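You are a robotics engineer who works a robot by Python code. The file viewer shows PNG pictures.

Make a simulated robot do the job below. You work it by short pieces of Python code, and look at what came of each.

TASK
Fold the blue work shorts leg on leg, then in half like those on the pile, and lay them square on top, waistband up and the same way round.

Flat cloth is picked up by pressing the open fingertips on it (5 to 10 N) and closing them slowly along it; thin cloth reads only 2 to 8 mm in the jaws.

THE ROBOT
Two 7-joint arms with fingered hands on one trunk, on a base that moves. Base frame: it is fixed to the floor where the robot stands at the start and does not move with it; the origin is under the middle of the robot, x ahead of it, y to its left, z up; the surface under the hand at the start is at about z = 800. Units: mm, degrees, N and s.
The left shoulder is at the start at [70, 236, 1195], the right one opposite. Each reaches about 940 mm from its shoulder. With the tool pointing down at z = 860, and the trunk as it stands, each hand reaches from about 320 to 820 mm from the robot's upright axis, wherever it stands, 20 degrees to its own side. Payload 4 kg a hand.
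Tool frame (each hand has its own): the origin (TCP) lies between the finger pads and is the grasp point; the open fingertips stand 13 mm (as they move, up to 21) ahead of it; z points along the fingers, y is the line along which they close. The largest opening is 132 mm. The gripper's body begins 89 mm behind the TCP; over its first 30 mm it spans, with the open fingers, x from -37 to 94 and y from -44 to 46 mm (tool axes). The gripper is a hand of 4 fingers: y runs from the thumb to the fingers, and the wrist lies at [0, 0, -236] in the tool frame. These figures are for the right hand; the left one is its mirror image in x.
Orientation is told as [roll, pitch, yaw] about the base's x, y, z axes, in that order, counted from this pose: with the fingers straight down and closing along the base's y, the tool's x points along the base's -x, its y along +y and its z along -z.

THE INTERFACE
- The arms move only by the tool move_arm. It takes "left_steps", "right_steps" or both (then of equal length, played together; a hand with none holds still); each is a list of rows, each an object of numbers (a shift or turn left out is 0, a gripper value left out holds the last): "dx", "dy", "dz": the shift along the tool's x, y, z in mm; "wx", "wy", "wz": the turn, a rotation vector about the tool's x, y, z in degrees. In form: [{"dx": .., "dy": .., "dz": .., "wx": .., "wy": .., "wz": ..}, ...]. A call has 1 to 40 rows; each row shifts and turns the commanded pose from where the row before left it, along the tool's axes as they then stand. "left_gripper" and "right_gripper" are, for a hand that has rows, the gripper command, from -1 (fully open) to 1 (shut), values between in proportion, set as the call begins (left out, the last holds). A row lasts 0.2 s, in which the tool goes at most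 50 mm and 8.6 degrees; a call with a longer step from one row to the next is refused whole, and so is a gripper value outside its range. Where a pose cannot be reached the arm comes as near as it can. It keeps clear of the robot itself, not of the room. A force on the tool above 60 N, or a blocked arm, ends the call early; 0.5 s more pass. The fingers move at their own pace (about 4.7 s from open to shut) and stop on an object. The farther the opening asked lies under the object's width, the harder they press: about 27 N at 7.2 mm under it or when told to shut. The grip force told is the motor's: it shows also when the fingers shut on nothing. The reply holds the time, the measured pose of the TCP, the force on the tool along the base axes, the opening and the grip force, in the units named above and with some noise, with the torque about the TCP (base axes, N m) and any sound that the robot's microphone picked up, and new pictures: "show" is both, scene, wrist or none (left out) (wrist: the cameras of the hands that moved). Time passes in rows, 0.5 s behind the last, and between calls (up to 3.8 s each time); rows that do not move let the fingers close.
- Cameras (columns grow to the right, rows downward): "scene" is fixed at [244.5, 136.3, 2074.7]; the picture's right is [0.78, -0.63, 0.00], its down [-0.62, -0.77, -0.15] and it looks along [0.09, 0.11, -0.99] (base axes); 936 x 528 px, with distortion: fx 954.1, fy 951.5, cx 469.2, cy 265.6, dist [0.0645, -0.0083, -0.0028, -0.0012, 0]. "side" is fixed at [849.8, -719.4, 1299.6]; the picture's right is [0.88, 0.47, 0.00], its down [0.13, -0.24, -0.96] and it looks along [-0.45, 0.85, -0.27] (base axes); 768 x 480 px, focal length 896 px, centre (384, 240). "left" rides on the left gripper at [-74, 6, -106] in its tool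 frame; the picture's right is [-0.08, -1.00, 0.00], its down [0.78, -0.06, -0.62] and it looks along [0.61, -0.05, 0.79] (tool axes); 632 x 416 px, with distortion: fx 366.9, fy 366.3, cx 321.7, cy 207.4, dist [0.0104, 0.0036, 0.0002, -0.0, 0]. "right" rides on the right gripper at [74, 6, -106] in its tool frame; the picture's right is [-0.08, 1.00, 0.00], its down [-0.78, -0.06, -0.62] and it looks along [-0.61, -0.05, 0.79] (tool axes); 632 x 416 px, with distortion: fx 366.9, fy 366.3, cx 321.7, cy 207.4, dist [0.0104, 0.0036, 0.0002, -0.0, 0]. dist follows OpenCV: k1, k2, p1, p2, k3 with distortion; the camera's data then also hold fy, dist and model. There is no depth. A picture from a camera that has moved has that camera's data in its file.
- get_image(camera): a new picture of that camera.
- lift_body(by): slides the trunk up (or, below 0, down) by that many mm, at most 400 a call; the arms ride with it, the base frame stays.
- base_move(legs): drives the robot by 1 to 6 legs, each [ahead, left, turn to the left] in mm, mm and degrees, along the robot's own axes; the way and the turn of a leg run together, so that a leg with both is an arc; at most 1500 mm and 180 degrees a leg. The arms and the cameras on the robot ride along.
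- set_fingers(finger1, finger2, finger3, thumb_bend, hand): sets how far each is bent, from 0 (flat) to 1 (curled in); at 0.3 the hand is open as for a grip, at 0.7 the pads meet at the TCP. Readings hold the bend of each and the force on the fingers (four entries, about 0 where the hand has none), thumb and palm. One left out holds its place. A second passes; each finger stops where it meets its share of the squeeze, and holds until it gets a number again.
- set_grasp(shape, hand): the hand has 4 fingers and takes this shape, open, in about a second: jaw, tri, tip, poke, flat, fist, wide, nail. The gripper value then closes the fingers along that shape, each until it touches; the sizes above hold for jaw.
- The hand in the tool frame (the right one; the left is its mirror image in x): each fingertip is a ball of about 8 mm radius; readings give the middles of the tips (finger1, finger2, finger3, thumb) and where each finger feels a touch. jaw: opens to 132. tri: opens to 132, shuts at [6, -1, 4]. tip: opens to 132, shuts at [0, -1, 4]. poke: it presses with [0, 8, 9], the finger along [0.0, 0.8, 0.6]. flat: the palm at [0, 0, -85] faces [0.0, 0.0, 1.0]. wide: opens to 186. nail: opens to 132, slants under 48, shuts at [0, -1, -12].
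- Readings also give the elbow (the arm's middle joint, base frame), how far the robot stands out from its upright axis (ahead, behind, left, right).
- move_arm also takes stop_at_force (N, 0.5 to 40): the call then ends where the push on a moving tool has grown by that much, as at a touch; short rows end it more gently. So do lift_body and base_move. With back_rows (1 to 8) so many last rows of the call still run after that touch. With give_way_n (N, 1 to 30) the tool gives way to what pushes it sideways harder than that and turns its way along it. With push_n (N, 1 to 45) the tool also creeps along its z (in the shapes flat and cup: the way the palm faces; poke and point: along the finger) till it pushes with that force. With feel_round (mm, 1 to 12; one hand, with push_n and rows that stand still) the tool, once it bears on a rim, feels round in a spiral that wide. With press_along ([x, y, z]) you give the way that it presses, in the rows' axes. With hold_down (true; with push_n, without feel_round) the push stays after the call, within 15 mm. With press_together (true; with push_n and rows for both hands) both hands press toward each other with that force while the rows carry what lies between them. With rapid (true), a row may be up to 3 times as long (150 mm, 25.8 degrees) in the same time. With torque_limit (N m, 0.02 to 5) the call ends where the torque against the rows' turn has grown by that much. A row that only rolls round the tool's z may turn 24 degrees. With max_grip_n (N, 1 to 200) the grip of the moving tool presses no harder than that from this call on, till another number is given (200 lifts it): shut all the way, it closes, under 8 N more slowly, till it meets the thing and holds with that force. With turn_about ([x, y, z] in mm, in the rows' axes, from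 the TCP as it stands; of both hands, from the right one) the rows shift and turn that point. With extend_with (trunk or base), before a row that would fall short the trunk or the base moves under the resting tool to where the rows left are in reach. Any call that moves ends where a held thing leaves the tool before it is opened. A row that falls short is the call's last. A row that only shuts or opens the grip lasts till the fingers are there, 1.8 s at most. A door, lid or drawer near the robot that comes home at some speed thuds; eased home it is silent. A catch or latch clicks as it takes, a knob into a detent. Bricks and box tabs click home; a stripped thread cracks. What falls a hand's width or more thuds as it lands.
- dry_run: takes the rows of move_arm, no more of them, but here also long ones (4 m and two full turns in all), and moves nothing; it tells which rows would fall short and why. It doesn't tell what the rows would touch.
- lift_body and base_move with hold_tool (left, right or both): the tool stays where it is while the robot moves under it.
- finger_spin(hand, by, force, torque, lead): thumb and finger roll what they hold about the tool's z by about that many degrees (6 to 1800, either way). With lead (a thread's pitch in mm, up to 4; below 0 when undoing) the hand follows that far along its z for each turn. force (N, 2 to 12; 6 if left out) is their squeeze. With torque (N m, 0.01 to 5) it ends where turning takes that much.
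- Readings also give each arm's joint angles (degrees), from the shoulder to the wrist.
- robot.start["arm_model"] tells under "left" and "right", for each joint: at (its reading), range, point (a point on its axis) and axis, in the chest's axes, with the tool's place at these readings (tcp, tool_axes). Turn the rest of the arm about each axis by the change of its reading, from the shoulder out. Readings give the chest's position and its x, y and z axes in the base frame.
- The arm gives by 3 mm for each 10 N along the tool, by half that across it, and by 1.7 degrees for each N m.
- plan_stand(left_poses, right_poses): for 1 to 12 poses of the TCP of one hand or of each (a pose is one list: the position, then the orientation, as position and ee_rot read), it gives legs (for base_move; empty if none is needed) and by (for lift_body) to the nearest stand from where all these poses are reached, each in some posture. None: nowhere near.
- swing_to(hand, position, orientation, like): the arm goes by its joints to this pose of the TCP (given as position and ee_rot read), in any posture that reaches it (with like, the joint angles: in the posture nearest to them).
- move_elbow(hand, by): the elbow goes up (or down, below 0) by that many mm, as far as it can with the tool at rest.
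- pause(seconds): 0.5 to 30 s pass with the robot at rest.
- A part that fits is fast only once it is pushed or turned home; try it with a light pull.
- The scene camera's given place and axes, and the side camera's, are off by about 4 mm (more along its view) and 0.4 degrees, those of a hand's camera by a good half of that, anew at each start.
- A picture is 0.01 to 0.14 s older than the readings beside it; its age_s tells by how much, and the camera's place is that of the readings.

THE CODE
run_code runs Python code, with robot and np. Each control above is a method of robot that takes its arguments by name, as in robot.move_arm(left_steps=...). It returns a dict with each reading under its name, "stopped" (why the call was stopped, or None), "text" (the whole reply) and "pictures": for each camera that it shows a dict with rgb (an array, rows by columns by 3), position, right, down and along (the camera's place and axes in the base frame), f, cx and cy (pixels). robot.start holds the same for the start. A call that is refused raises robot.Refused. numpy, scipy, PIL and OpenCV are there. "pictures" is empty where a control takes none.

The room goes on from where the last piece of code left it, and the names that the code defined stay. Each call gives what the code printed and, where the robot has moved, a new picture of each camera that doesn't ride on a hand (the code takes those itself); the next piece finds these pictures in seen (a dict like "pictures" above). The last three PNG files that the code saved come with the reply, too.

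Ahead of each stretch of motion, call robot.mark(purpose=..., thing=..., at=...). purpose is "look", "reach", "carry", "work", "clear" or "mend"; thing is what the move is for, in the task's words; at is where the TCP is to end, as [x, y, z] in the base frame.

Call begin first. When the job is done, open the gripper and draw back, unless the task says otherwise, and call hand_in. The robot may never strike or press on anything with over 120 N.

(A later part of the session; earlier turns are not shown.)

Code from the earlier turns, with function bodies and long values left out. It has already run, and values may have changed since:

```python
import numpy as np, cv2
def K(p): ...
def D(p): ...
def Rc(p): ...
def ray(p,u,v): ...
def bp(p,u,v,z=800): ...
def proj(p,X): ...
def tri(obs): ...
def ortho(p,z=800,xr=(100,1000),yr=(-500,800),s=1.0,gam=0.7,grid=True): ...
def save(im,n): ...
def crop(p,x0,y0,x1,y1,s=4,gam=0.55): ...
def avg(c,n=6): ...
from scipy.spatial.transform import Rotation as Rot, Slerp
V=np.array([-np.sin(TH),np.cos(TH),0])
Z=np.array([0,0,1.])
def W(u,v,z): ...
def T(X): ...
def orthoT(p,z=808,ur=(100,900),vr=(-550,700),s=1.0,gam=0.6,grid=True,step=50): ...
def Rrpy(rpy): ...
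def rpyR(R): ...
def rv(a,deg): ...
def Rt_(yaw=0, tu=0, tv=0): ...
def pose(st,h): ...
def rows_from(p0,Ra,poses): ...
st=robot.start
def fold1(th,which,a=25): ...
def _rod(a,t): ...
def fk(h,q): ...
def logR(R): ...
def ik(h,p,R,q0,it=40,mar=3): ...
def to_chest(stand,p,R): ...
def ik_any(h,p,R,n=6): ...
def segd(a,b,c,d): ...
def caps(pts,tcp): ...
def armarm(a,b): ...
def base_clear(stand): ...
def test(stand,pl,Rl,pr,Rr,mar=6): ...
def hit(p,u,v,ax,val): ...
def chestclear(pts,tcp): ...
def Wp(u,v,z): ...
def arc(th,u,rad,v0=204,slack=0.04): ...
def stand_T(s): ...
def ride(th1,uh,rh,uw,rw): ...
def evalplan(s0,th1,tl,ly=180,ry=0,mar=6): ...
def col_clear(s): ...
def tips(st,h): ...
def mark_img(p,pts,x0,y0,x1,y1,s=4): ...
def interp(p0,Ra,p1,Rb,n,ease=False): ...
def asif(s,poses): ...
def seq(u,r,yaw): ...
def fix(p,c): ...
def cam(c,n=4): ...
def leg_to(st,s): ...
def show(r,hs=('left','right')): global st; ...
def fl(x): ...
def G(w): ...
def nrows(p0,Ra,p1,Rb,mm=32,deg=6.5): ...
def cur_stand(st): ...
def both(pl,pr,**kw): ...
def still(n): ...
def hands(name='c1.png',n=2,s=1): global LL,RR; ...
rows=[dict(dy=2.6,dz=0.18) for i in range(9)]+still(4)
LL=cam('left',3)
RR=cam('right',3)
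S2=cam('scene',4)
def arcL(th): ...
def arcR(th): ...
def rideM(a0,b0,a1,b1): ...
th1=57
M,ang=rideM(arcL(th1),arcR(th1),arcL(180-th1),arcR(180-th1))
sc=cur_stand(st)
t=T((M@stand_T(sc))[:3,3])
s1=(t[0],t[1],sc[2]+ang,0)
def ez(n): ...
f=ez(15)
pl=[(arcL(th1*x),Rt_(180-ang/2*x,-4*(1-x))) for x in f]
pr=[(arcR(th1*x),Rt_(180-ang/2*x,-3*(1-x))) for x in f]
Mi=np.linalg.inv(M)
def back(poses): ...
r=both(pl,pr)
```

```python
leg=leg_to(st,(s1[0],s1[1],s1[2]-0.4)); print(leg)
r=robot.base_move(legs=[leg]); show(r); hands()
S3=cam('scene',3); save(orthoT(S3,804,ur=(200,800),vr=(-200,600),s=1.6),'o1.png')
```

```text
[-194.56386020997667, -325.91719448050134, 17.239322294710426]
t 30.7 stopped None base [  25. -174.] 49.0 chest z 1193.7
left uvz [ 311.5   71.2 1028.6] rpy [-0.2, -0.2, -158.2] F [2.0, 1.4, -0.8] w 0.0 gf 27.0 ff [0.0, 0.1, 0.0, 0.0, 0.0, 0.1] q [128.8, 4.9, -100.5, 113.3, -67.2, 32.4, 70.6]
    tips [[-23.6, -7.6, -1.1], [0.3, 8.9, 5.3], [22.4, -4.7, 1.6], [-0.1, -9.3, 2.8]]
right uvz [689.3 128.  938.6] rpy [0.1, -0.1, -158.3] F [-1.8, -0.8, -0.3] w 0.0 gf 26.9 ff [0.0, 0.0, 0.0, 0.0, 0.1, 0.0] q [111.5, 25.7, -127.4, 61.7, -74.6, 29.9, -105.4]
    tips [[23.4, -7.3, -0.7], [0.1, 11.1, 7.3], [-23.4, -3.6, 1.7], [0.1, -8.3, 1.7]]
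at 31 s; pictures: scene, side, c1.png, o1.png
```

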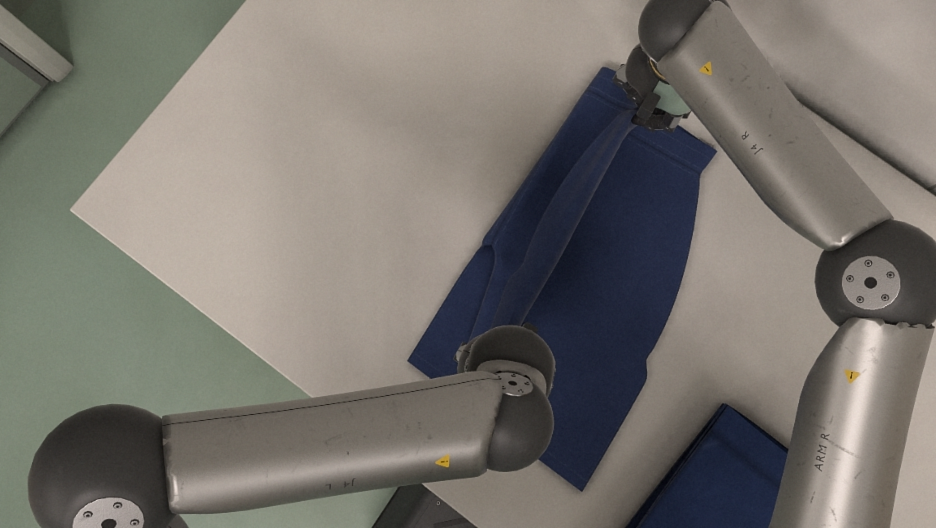

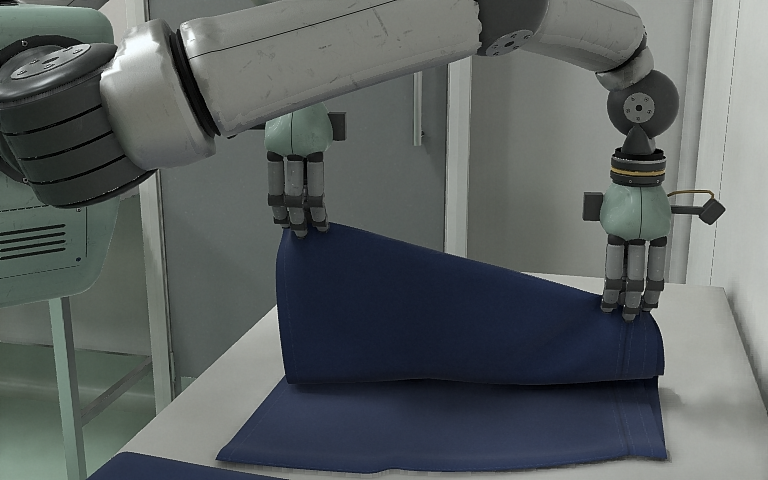

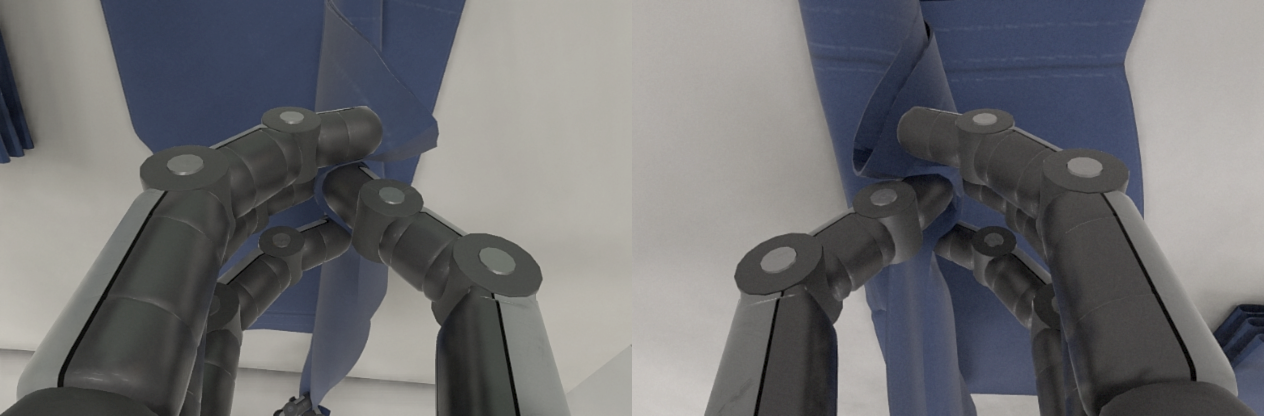

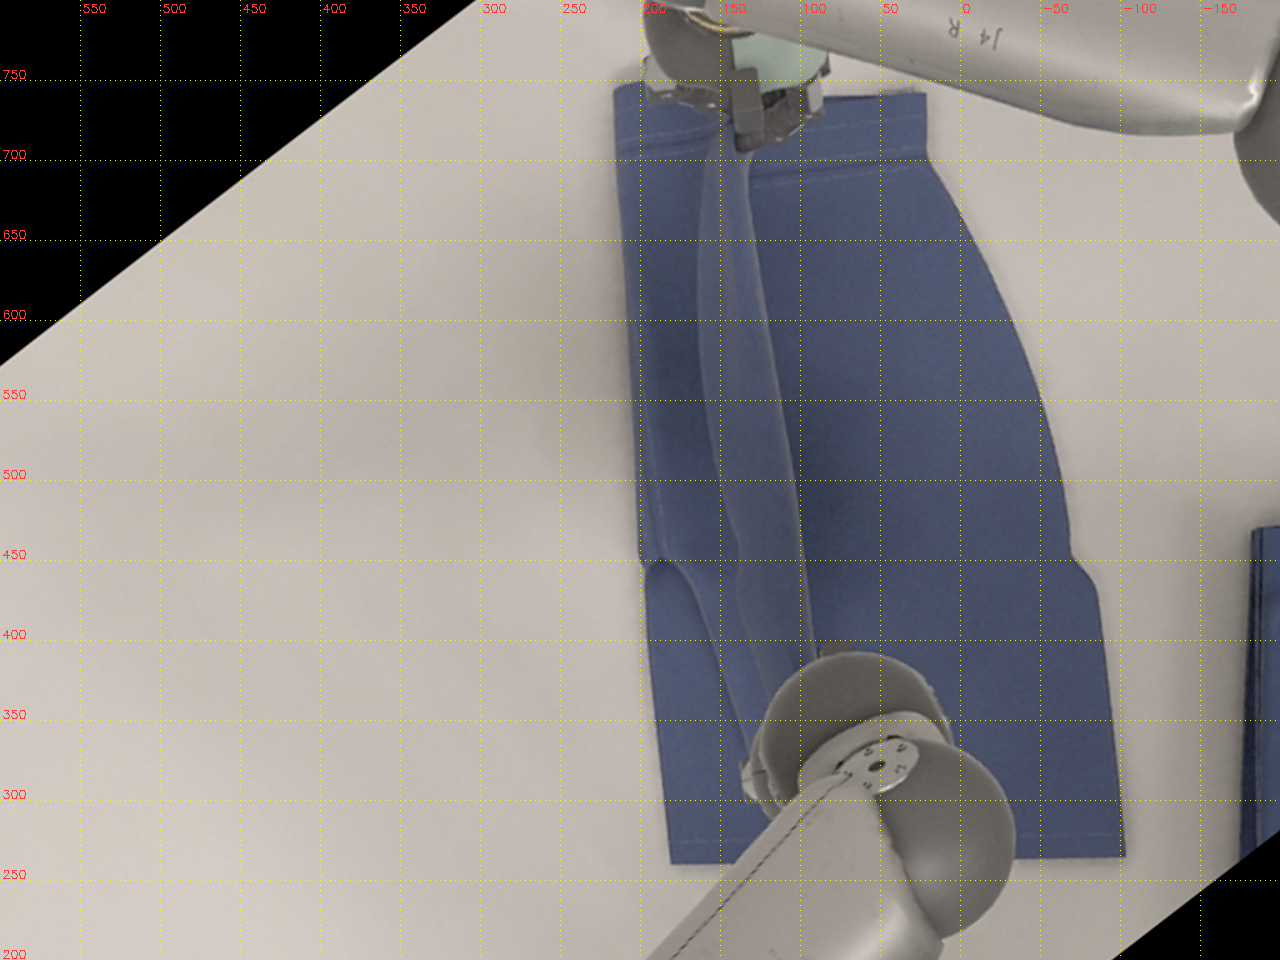

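```python
def down(h,arcf,tl,n=15,tv=0):
    p0,Ra=pose(st,h); off=p0-arcf(180-th1); yaw0=(rpyR(Ra)[2]-13.6)%360
    o=[]
    for x in ez(n):
        th=180-th1*(1-x); p=arcf(th)+off*(1-x); p=p+np.array([0,0,-6*np.sin(np.pi*x)+2*x])
        o.append((p,Rt_(yaw0+(180-yaw0)*x,tl*x,tv*x)))
    return o
for tl,tv,tr in [(4,0,25),(8,0,30),(12,10,35),(20,15,35)]:
    pl=down('left',arcL,tl,tv=tv); pr=down('right',arcR,tr)
    d=robot.dry_run(left_steps=rows_from(*pose(st,'left'),pl),right_steps=rows_from(*pose(st,'right'),pr))['text']
    print(tl,tv,tr,[l for l in d.split('\n') if 'fingertips' not in l])
print(T(pl[-1][0]),T(pr[-1][0]))
```

```text
4 0 25 ['every row is in reach']
8 0 30 ['every row is in reach']
12 10 35 ["left hand would fall short: row 10, 12, 13, 14, 15 (row 10: the arm would meet the robot's body; short by 8.0 mm and 1.0 degrees; the last pose is in reach with the trunk moved by -450.0 mm; with extend_with the robot looks for a place from which the rows are in reach)"]
20 15 35 ["left hand would fall short: row 8, 10, 11, 12, 13, 14, 15 (row 8: the arm would meet the robot's body; short by 17.0 mm and 2.0 degrees; no clear posture reaches the last pose from here; it does with the base -141.0 mm ahead and -141.0 to the left; it does with the tool turned by [-17.0, -25.0, -2.0] degrees about the base axes; with extend_with the robot looks for a place from which the rows are in reach)"]
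[310.        -46.9999999 830.       ] [690.          68.00000007 830.        ]
at 31 s; pictures: scene, side
```

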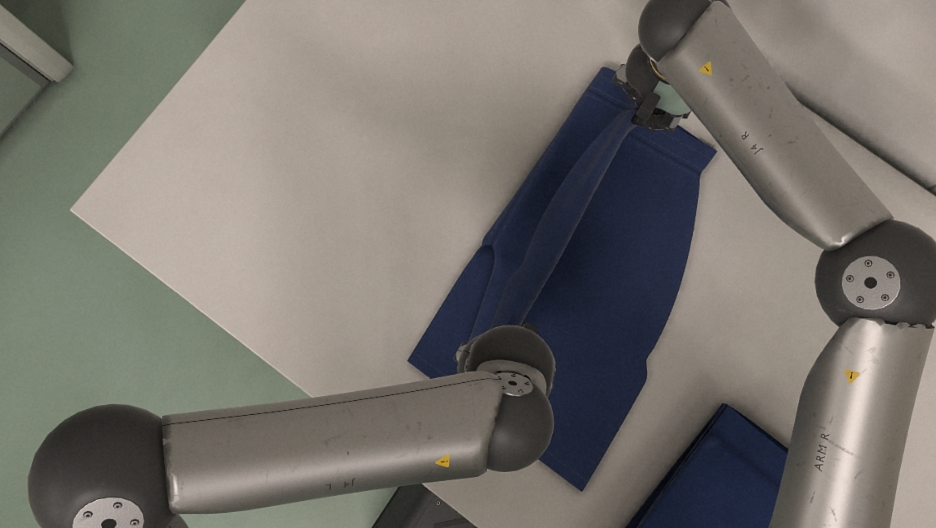

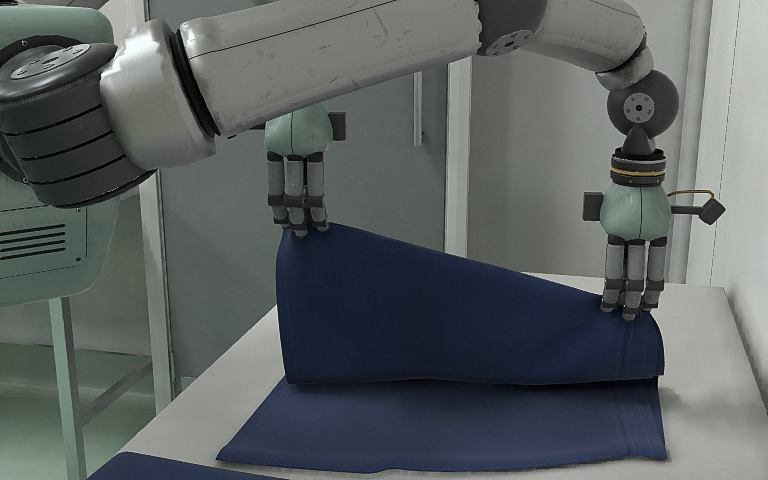

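```python
pl=down('left',arcL,6); pr=down('right',arcR,28)
pr=[(p-V*3*(i+1)/15,R) for i,(p,R) in enumerate(pr)]
r=both(pl,pr); show(r); hands()
S3=cam('scene',3); save(orthoT(S3,808,ur=(200,800),vr=(-200,300),s=1.6),'o1.png')
```

```text
t 35.2 stopped None base [  25. -174.] 49.1 chest z 1192.8
left uvz [310.5 -46.4 830.1] rpy [-6.2, 0.0, -166.4] F [3.1, 2.3, 1.6] w 0.0 gf 27.0 ff [0.0, 0.0, 0.0, 0.0, 0.1, 0.1] q [106.3, -22.2, -108.4, 108.2, -68.2, 5.6, 79.8]
    tips [[-23.6, -7.6, -1.1], [0.3, 8.9, 5.3], [23.1, -6.1, 0.9], [-0.1, -9.3, 2.8]]
right uvz [688.6  64.9 829.7] rpy [-28.2, 0.0, -166.3] F [-2.7, -2.3, 0.6] w 0.0 gf 26.9 ff [0.0, 0.1, 0.0, 0.0, 0.0, 0.0] q [99.7, 62.9, -119.3, 94.5, -41.1, 7.1, -97.7]
    tips [[23.4, -7.3, -0.7], [0.1, 11.1, 7.3], [-23.4, -3.6, 1.7], [0.1, -8.3, 1.7]]
at 35 s; pictures: scene, side, c1.png, o1.png
```

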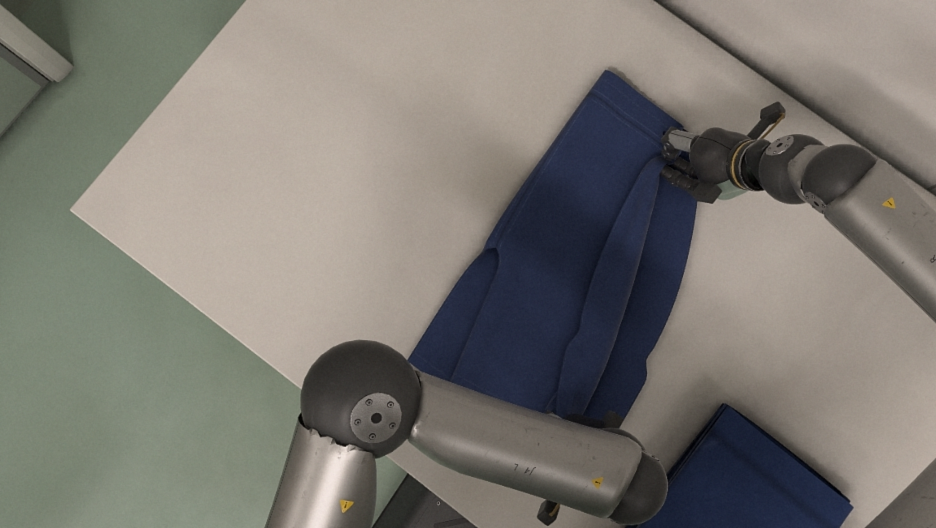

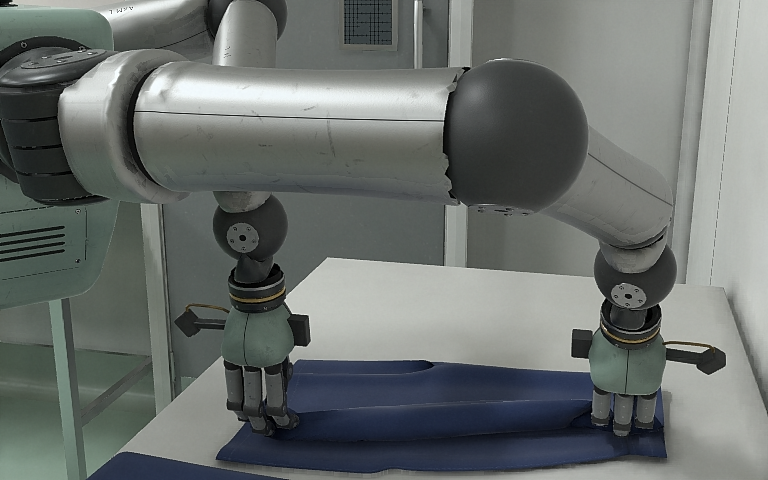

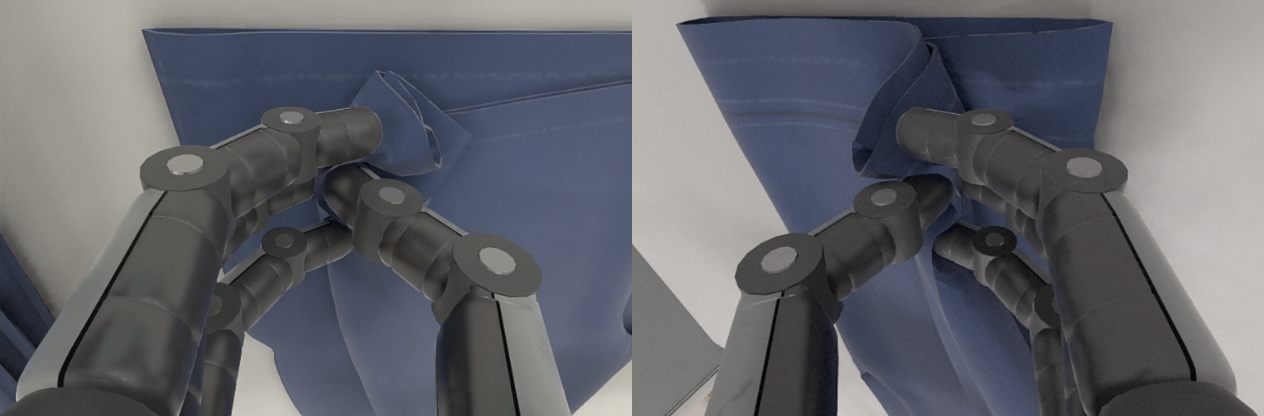

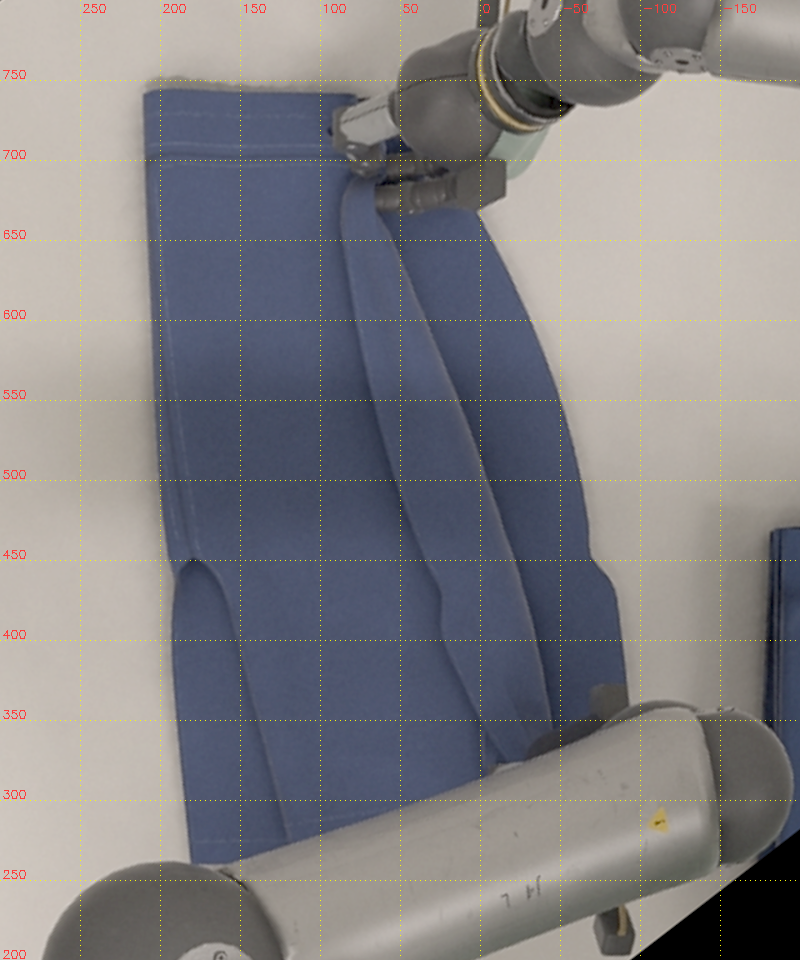

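```python
def bez(p0,c,p1,Ra,Rb,n):
    sl=Slerp([0,1],Rot.from_matrix([Ra,Rb]))
    return [((1-t)**2*p0+2*t*(1-t)*c+t*t*p1,sl(min(t,1)).as_matrix()) for t in ez(n)]
pL,RL=pose(st,'left'); pR,RRr=pose(st,'right')
pl=bez(pL,W(313,50,1010),W(310,172,1049),RL,Rt_(180),18)
pr=bez(pR,W(687,105,925),W(685,166,946),RRr,Rt_(180),18)
print([round(np.linalg.norm(a[0]-b[0])) for a,b in zip(pl,pr)])
robot.mark(purpose='mend',thing='line up the upper leg of the blue work shorts on the lower one',at=fl(W(312,-46,830)))
r=both(pl,pr); show(r); hands()
S3=cam('scene',3); save(orthoT(S3,806,ur=(200,800),vr=(-200,300),s=1.6),'o1.png')
```

```text
[393, 392, 390, 389, 388, 387, 386, 385, 385, 385, 386, 386, 386, 387, 388, 388, 389, 389]
t 39.2 stopped None base [  25. -174.] 49.1 chest z 1194.3
left uvz [ 308.5  173.4 1047.8] rpy [0.4, 0.1, -166.3] F [2.3, 0.7, -1.1] w 0.0 gf 27.2 ff [0.0, 0.0, 0.0, 0.1, 0.0, 0.1] q [130.9, 13.7, -108.6, 108.1, -69.1, 35.1, 45.6]
    tips [[-23.6, -7.6, -1.1], [0.3, 8.9, 5.3], [23.1, -6.1, 0.9], [-0.5, -8.9, 1.9]]
right uvz [686.  168.1 946.3] rpy [0.4, -0.1, -166.1] F [-2.2, -0.4, 0.2] w 0.0 gf 26.9 ff [0.1, 0.0, 0.0, 0.0, 0.1, 0.0] q [108.3, 16.9, -127.8, 47.9, -77.8, 34.2, -102.4]
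    tips [[23.4, -7.3, -0.7], [-0.6, 12.3, 7.6], [-22.6, -6.2, 2.5], [0.2, -5.5, 0.4]]
at 40 s; pictures: scene, side, c1.png, o1.png
```

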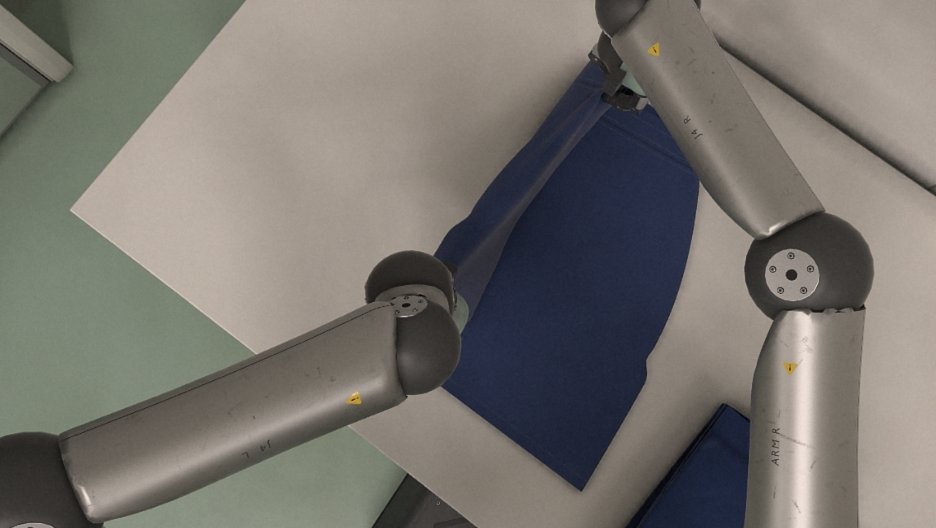

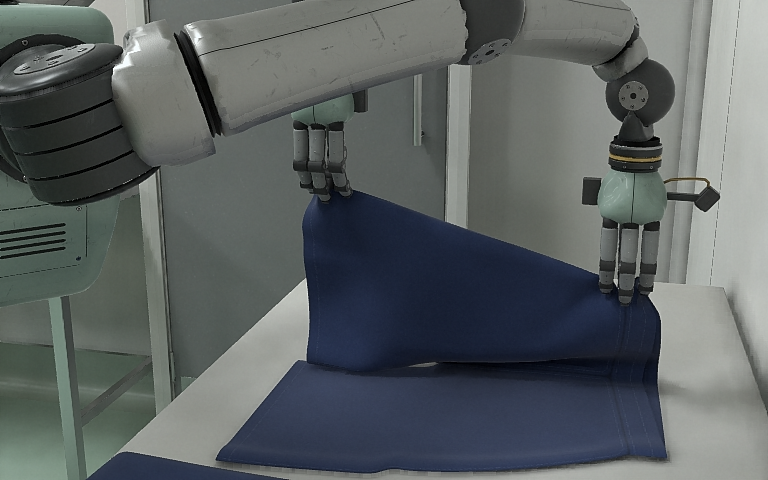

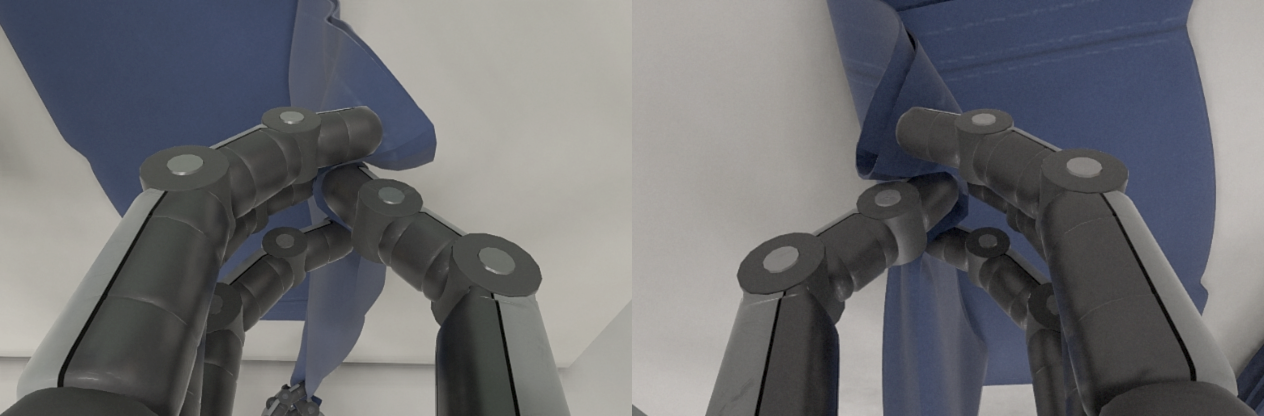

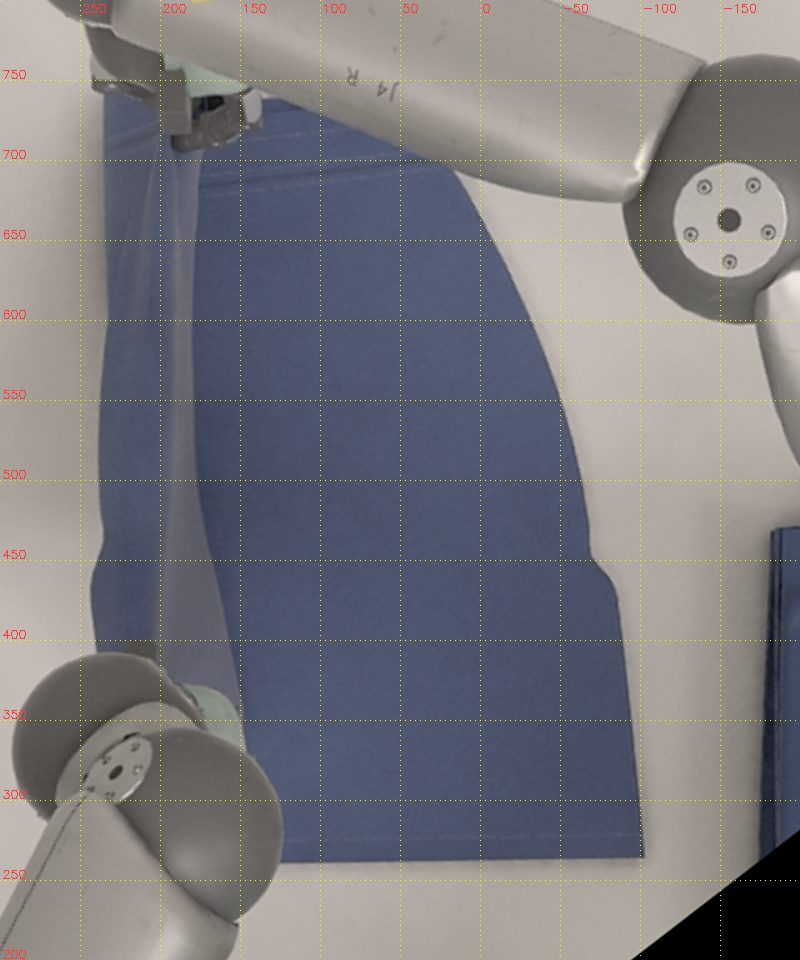

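```python
Sd3=cam('side',6)
save(crop(Sd3,270,300,480,400,6,0.45),'c1.png')
save(crop(LL,220,0,460,200,5,0.5),'c2.png')
save(crop(RR,0,180,632,416,2,0.5),'c3.png')
for a in [(307,361),(365,372),(298,360),(410,365)]:
    print(a,[T(bp(Sd3,*a,z=z)).round() for z in (803,815,830)])
```

```text
(307, 361) [array([277., 175., 803.]), array([286., 149., 815.]), array([297., 117., 830.])]
(365, 372) [array([363., 160., 803.]), array([370., 135., 815.]), array([379., 103., 830.])]
(298, 360) [array([264., 175., 803.]), array([273., 150., 815.]), array([285., 117., 830.])]
(410, 365) [array([416., 198., 803.]), array([422., 171., 815.]), array([429., 138., 830.])]
at 41 s; pictures: c1.png, c2.png, c3.png
```

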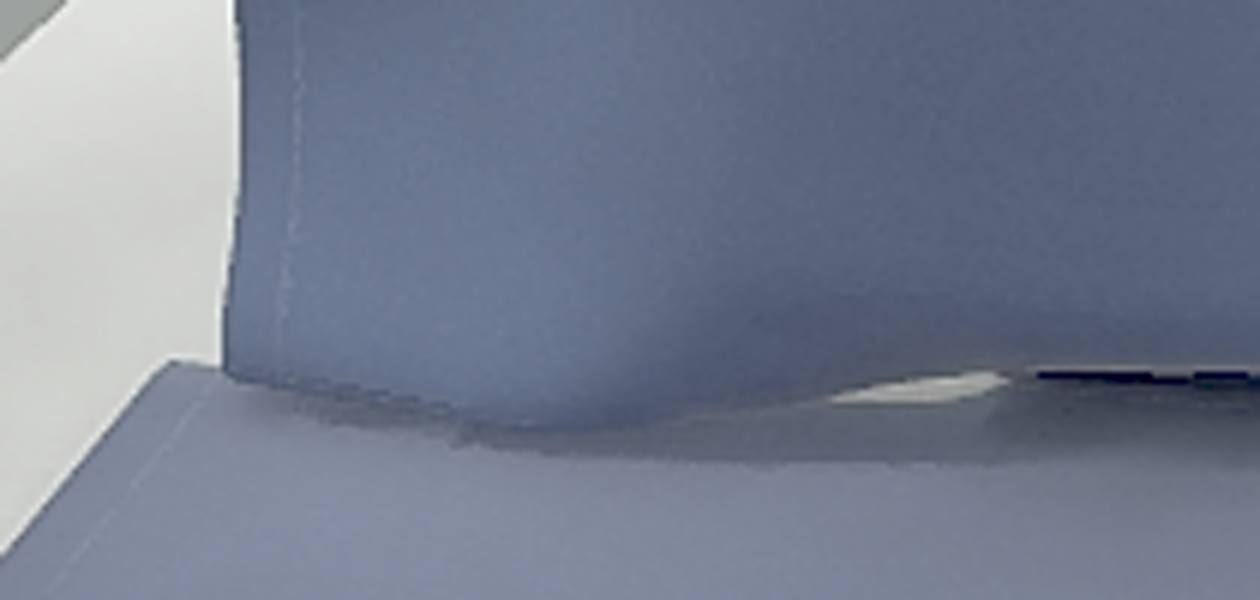

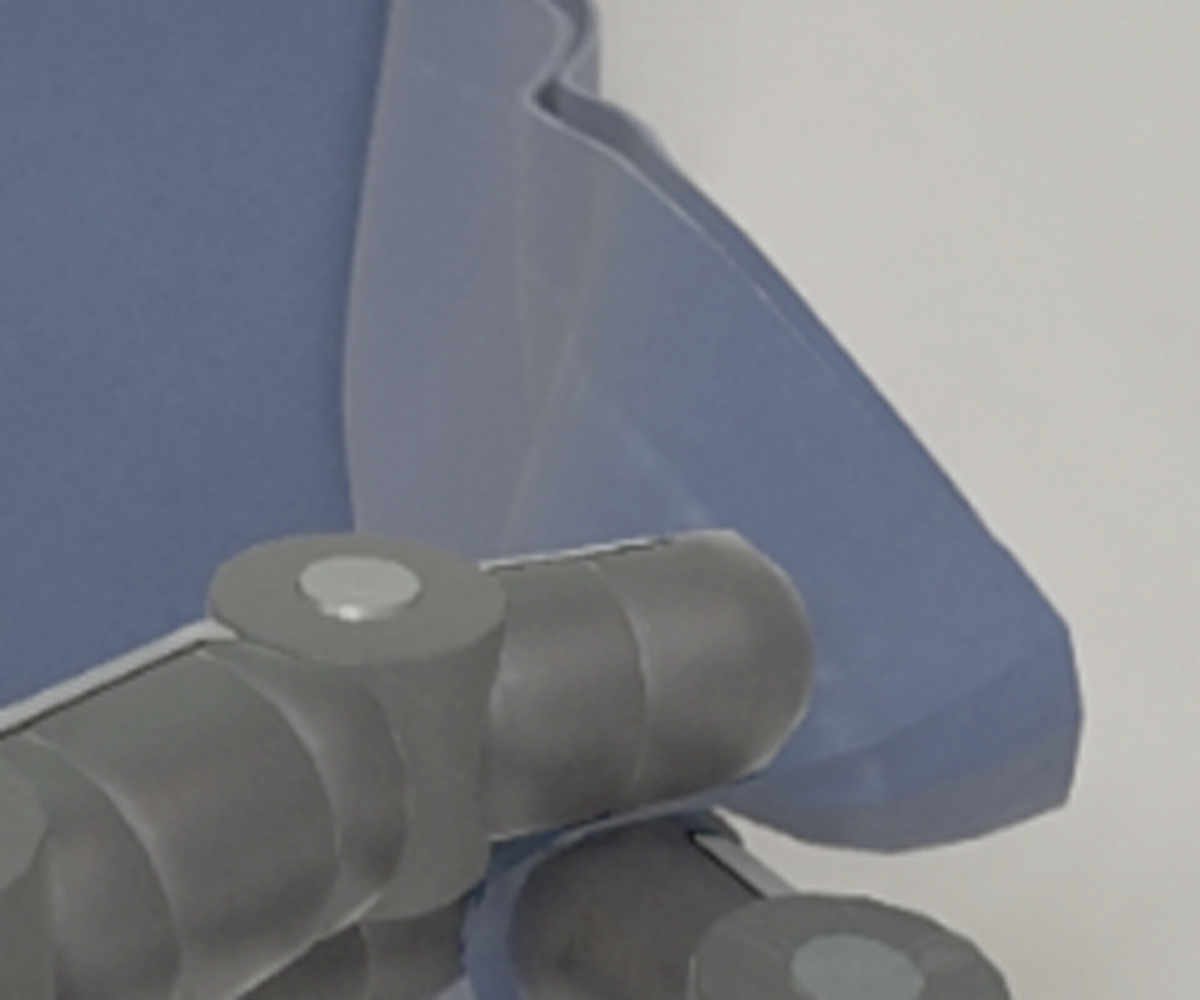

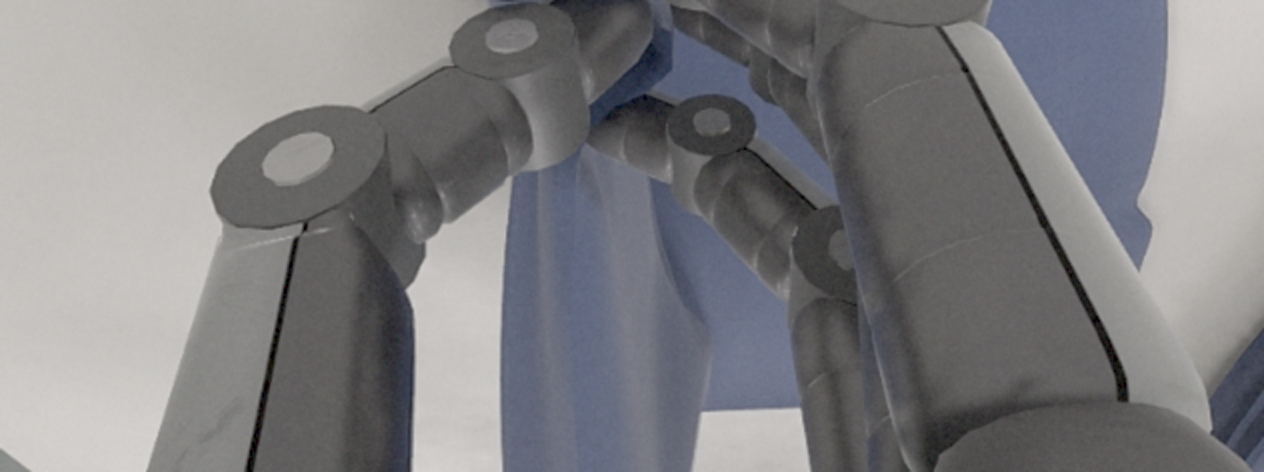

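```python
from scipy.interpolate import CubicSpline, PchipInterpolator
def spline(pts,Rs,n,ts=None,ease=True):
    pts=np.array(pts); 
    if ts is None: ts=np.r_[0,np.cumsum(np.linalg.norm(np.diff(pts,axis=0),axis=1)+1e-3)]
    ts=np.array(ts,float)/ts[-1]
    cs=PchipInterpolator(ts,np.array([T(p) for p in pts])); sl=Slerp(ts,Rot.from_matrix(Rs))
    return [(W(*cs(min(t,1))),sl(min(t,1)).as_matrix()) for t in (ez(n) if ease else np.arange(1,n+1)/n)]
pL,RL=pose(st,'left'); pR,RRr=pose(st,'right')
ts=[0,1.0,1.9,2.9,5.0]
pl=spline([pL,W(309,196,1059),W(309,212,1056),W(310,182,1036),W(311,112,972)],[RL]+[Rt_(180)]*4,18,ts)
pr=spline([pR,W(683,180,952),W(683,190,950),W(684,174,940),W(685,138,906)],[RRr]+[Rt_(180)]*3+[Rt_(180,8)],18,ts)
print([round(np.linalg.norm(a[0]-b[0])) for a,b in zip(pl,pr)])
r=both(pl,pr); show(r); hands()
S3=cam('scene',3); save(orthoT(S3,806,ur=(200,800),vr=(-200,300),s=1.6),'o1.png')
```

```text
[391, 390, 390, 389, 389, 389, 389, 389, 388, 386, 385, 384, 383, 382, 382, 381, 381, 381]
t 45.8 stopped None base [  25. -174.] 49.1 chest z 1193.1
left uvz [311.  112.1 972.6] rpy [-0.1, 0.1, -166.3] F [0.6, 0.6, 0.0] w 0.0 gf 27.0 ff [0.0, 0.0, 0.1, 0.1, 0.0, 0.0] q [123.1, 7.4, -107.0, 113.9, -65.1, 24.7, 58.2]
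    tips [[-23.6, -7.6, -1.1], [0.3, 8.9, 5.3], [23.2, -7.9, 0.6], [-0.5, -8.9, 1.9]]
right uvz [684.6 138.9 905.9] rpy [-7.9, 0.2, -166.8] F [-0.8, -0.1, -0.6] w 0.0 gf 26.9 ff [0.0, 0.1, 0.0, 0.0, 0.0, 0.1] q [107.0, 34.7, -118.6, 70.9, -68.2, 19.5, -92.8]
    tips [[22.6, -9.2, -0.4], [-0.4, 12.9, 9.2], [-23.3, -6.3, 1.1], [-0.1, -3.0, -0.4]]
at 46 s; pictures: scene, side, c1.png, o1.png
```

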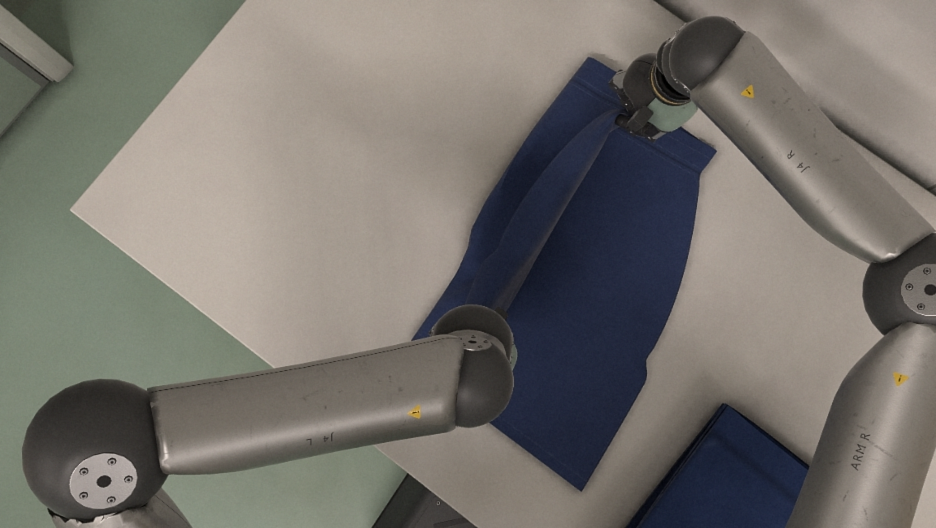

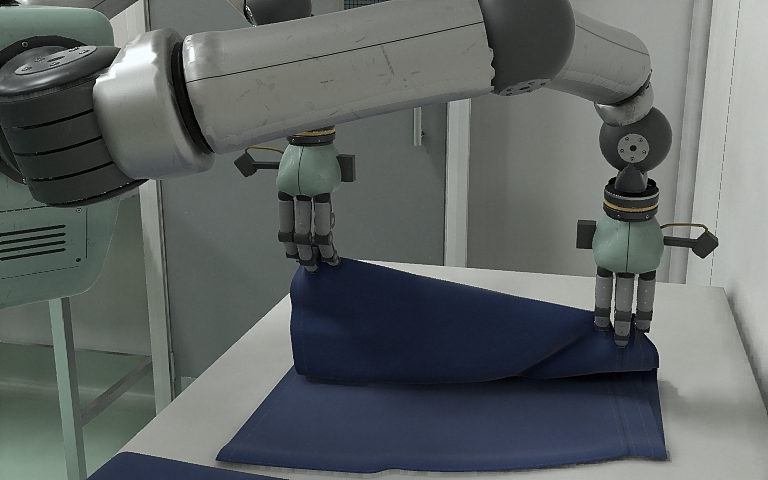

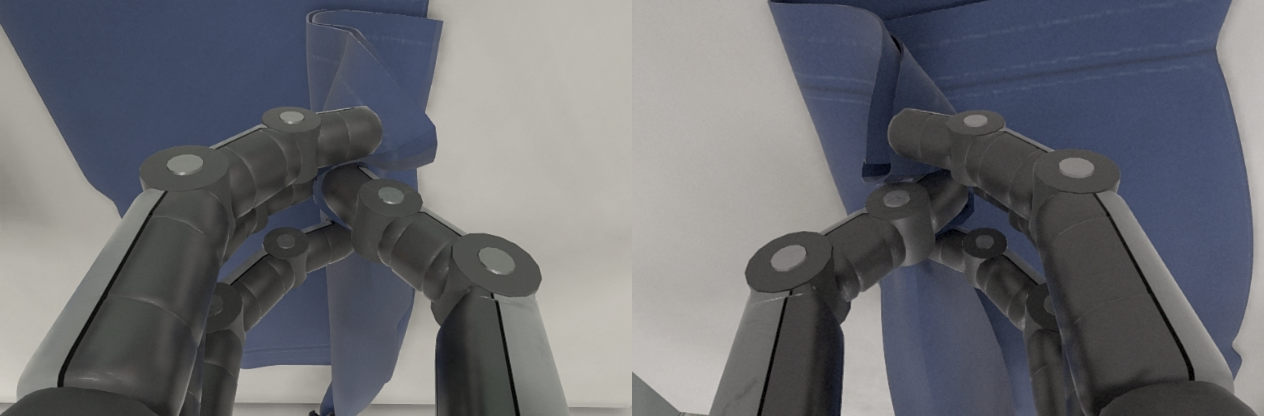

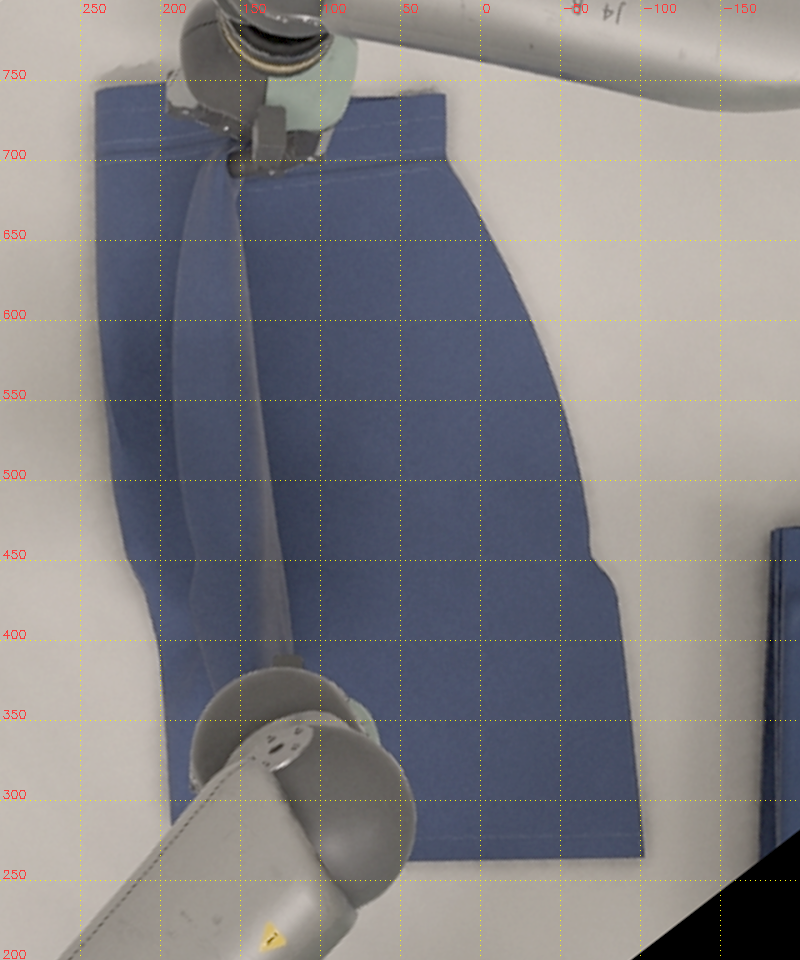

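```python
pL,RL=pose(st,'left'); pR,RRr=pose(st,'right')
ts=[0,1,2]
pl=spline([pL,W(311,28,908),W(311,-48,830)],[RL,Rt_(180,3),Rt_(180,6)],14,ts)
pr=spline([pR,W(686,98,873),W(686,64,829)],[RRr,Rt_(180,18),Rt_(180,28)],14,ts)
print([round(np.linalg.norm(a[0]-b[0])) for a,b in zip(pl,pr)])
robot.mark(purpose='work',thing='fold the blue work shorts leg on leg',at=fl(W(311,-48,830)))
r=both(pl,pr); show(r); hands()
S3=cam('scene',3); save(orthoT(S3,808,ur=(200,800),vr=(-200,300),s=1.6),'o1.png')
```

```text
[380, 381, 381, 381, 382, 382, 383, 384, 385, 387, 388, 389, 391, 391]
t 49.5 stopped None base [  25. -174.] 49.1 chest z 1193.7
left uvz [311.  -47.5 829.7] rpy [-6.0, 0.2, -166.4] F [3.2, 2.2, 0.6] w 0.0 gf 26.5 ff [0.0, 0.0, 0.1, 0.1, 0.0, 0.0] q [105.5, -22.1, -108.2, 108.1, -68.7, 5.0, 79.8]
    tips [[-23.6, -7.6, -1.1], [0.3, 8.9, 5.3], [23.4, -7.4, 1.0], [-0.5, -8.9, 1.9]]
right uvz [684.1  64.1 828.1] rpy [-28.4, -0.3, -166.0] F [-3.1, -1.5, -0.4] w 0.0 gf 26.9 ff [0.1, 0.1, 0.0, 0.0, 0.0, 0.0] q [98.8, 63.5, -118.4, 95.1, -41.0, 6.8, -98.0]
    tips [[23.1, -9.8, -1.0], [-0.4, 12.9, 9.2], [-22.9, -5.7, 1.5], [0.4, -2.1, -0.2]]
at 50 s; pictures: scene, side, c1.png, o1.png
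```

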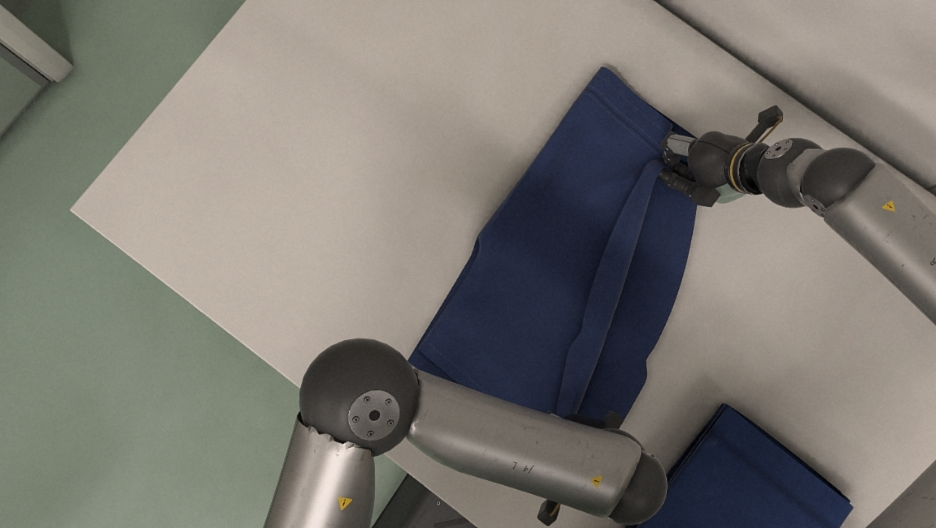

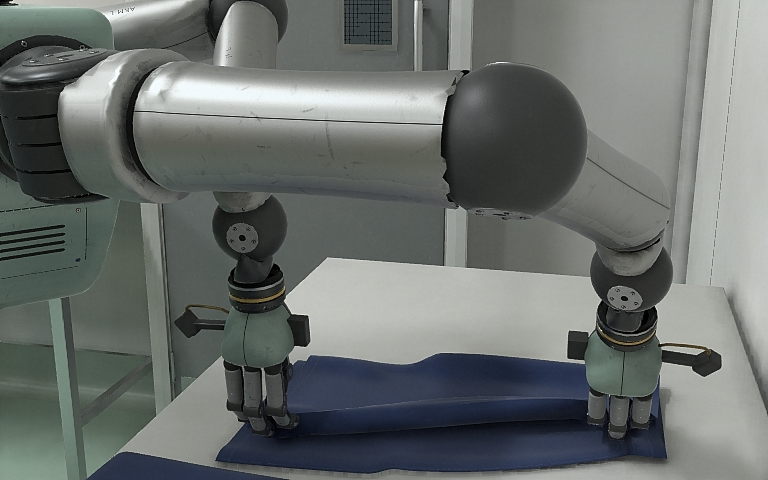

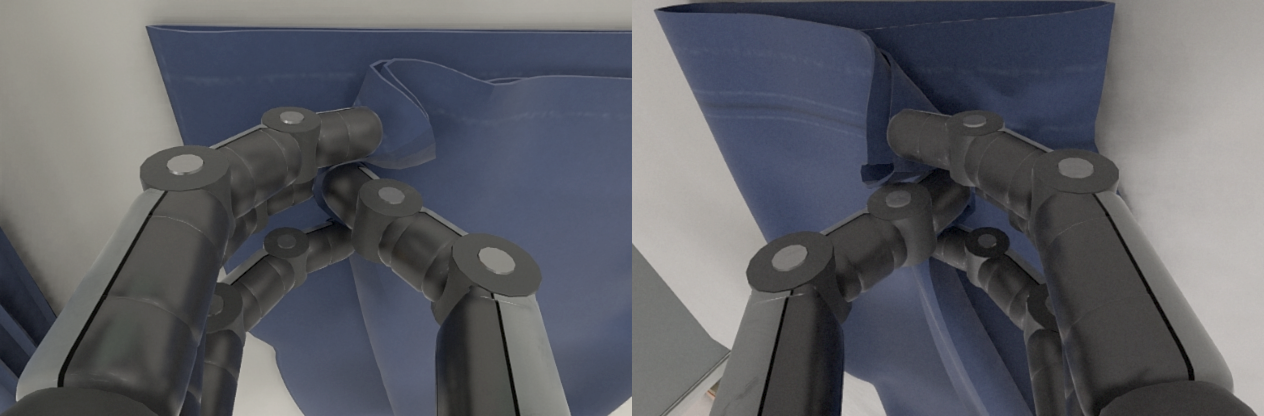

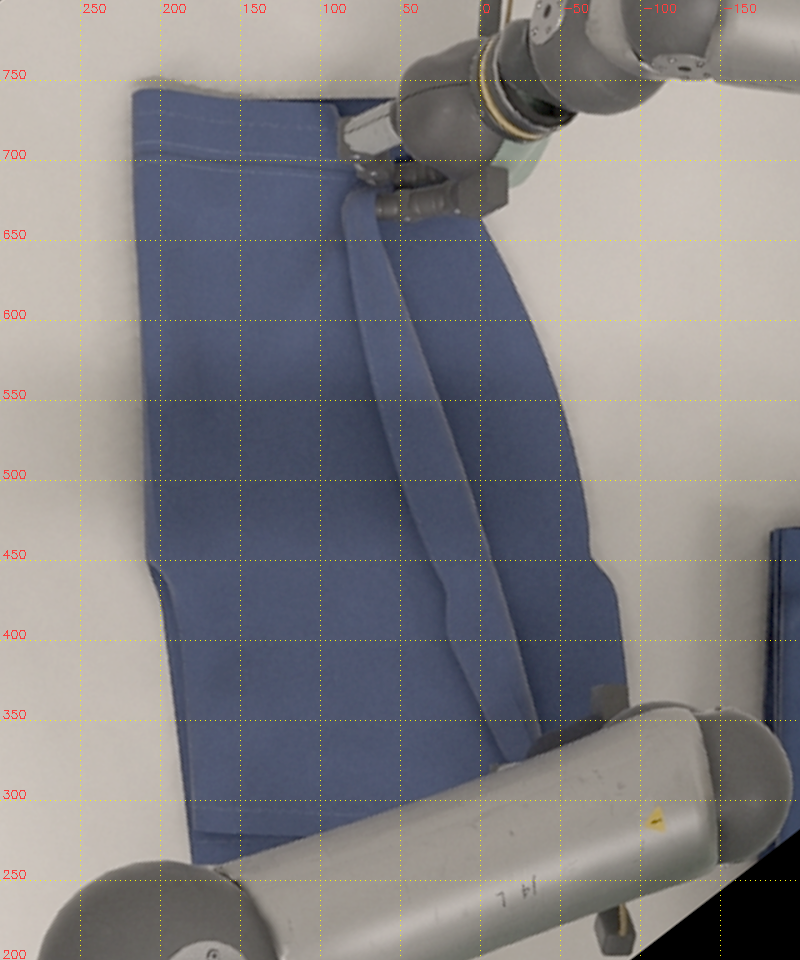

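```python
pL,RL=pose(st,'left'); pR,RRr=pose(st,'right')
pl=interp(pL,RL,W(311,-72,832),Rt_(180,-1),9); pr=interp(pR,RRr,W(686,40,834),Rt_(180,18),9)
robot.mark(purpose='clear',thing='blue work shorts, side edge',at=fl(W(311,-72,832)))
r=both(pl,pr,left_gripper=G(46),right_gripper=G(46)); show(r); hands()
S3=cam('scene',3); save(orthoT(S3,808,ur=(200,800),vr=(-200,300),s=1.6),'o1.png')
```

```text
t 51.9 stopped None base [  25. -174.] 49.1 chest z 1193.6
left uvz [310.  -72.8 831.6] rpy [1.0, -0.4, -166.5] F [-0.1, 0.3, 0.8] w 46.0 gf 0.0 ff [0.0, 0.1, 0.0, 0.0, 0.0, 0.0] q [103.0, -19.4, -106.6, 108.5, -65.5, 5.6, 78.1]
    tips [[-23.6, 30.8, 5.6], [-0.1, 31.7, 5.3], [23.1, 31.5, 4.8], [-0.3, -32.8, 3.5]]
right uvz [686.7  40.2 834.4] rpy [-18.2, 0.3, -166.7] F [0.2, 0.2, -0.3] w 46.4 gf 0.0 ff [0.0, 0.1, 0.0, 0.1, 0.1, 0.1] q [102.7, 59.6, -119.4, 93.4, -53.1, 7.0, -95.7]
    tips [[23.2, 31.5, 4.8], [0.1, 30.9, 5.2], [-22.4, 30.5, 5.9], [-0.6, -32.7, 3.9]]
at 52 s; pictures: scene, side, c1.png, o1.png
```

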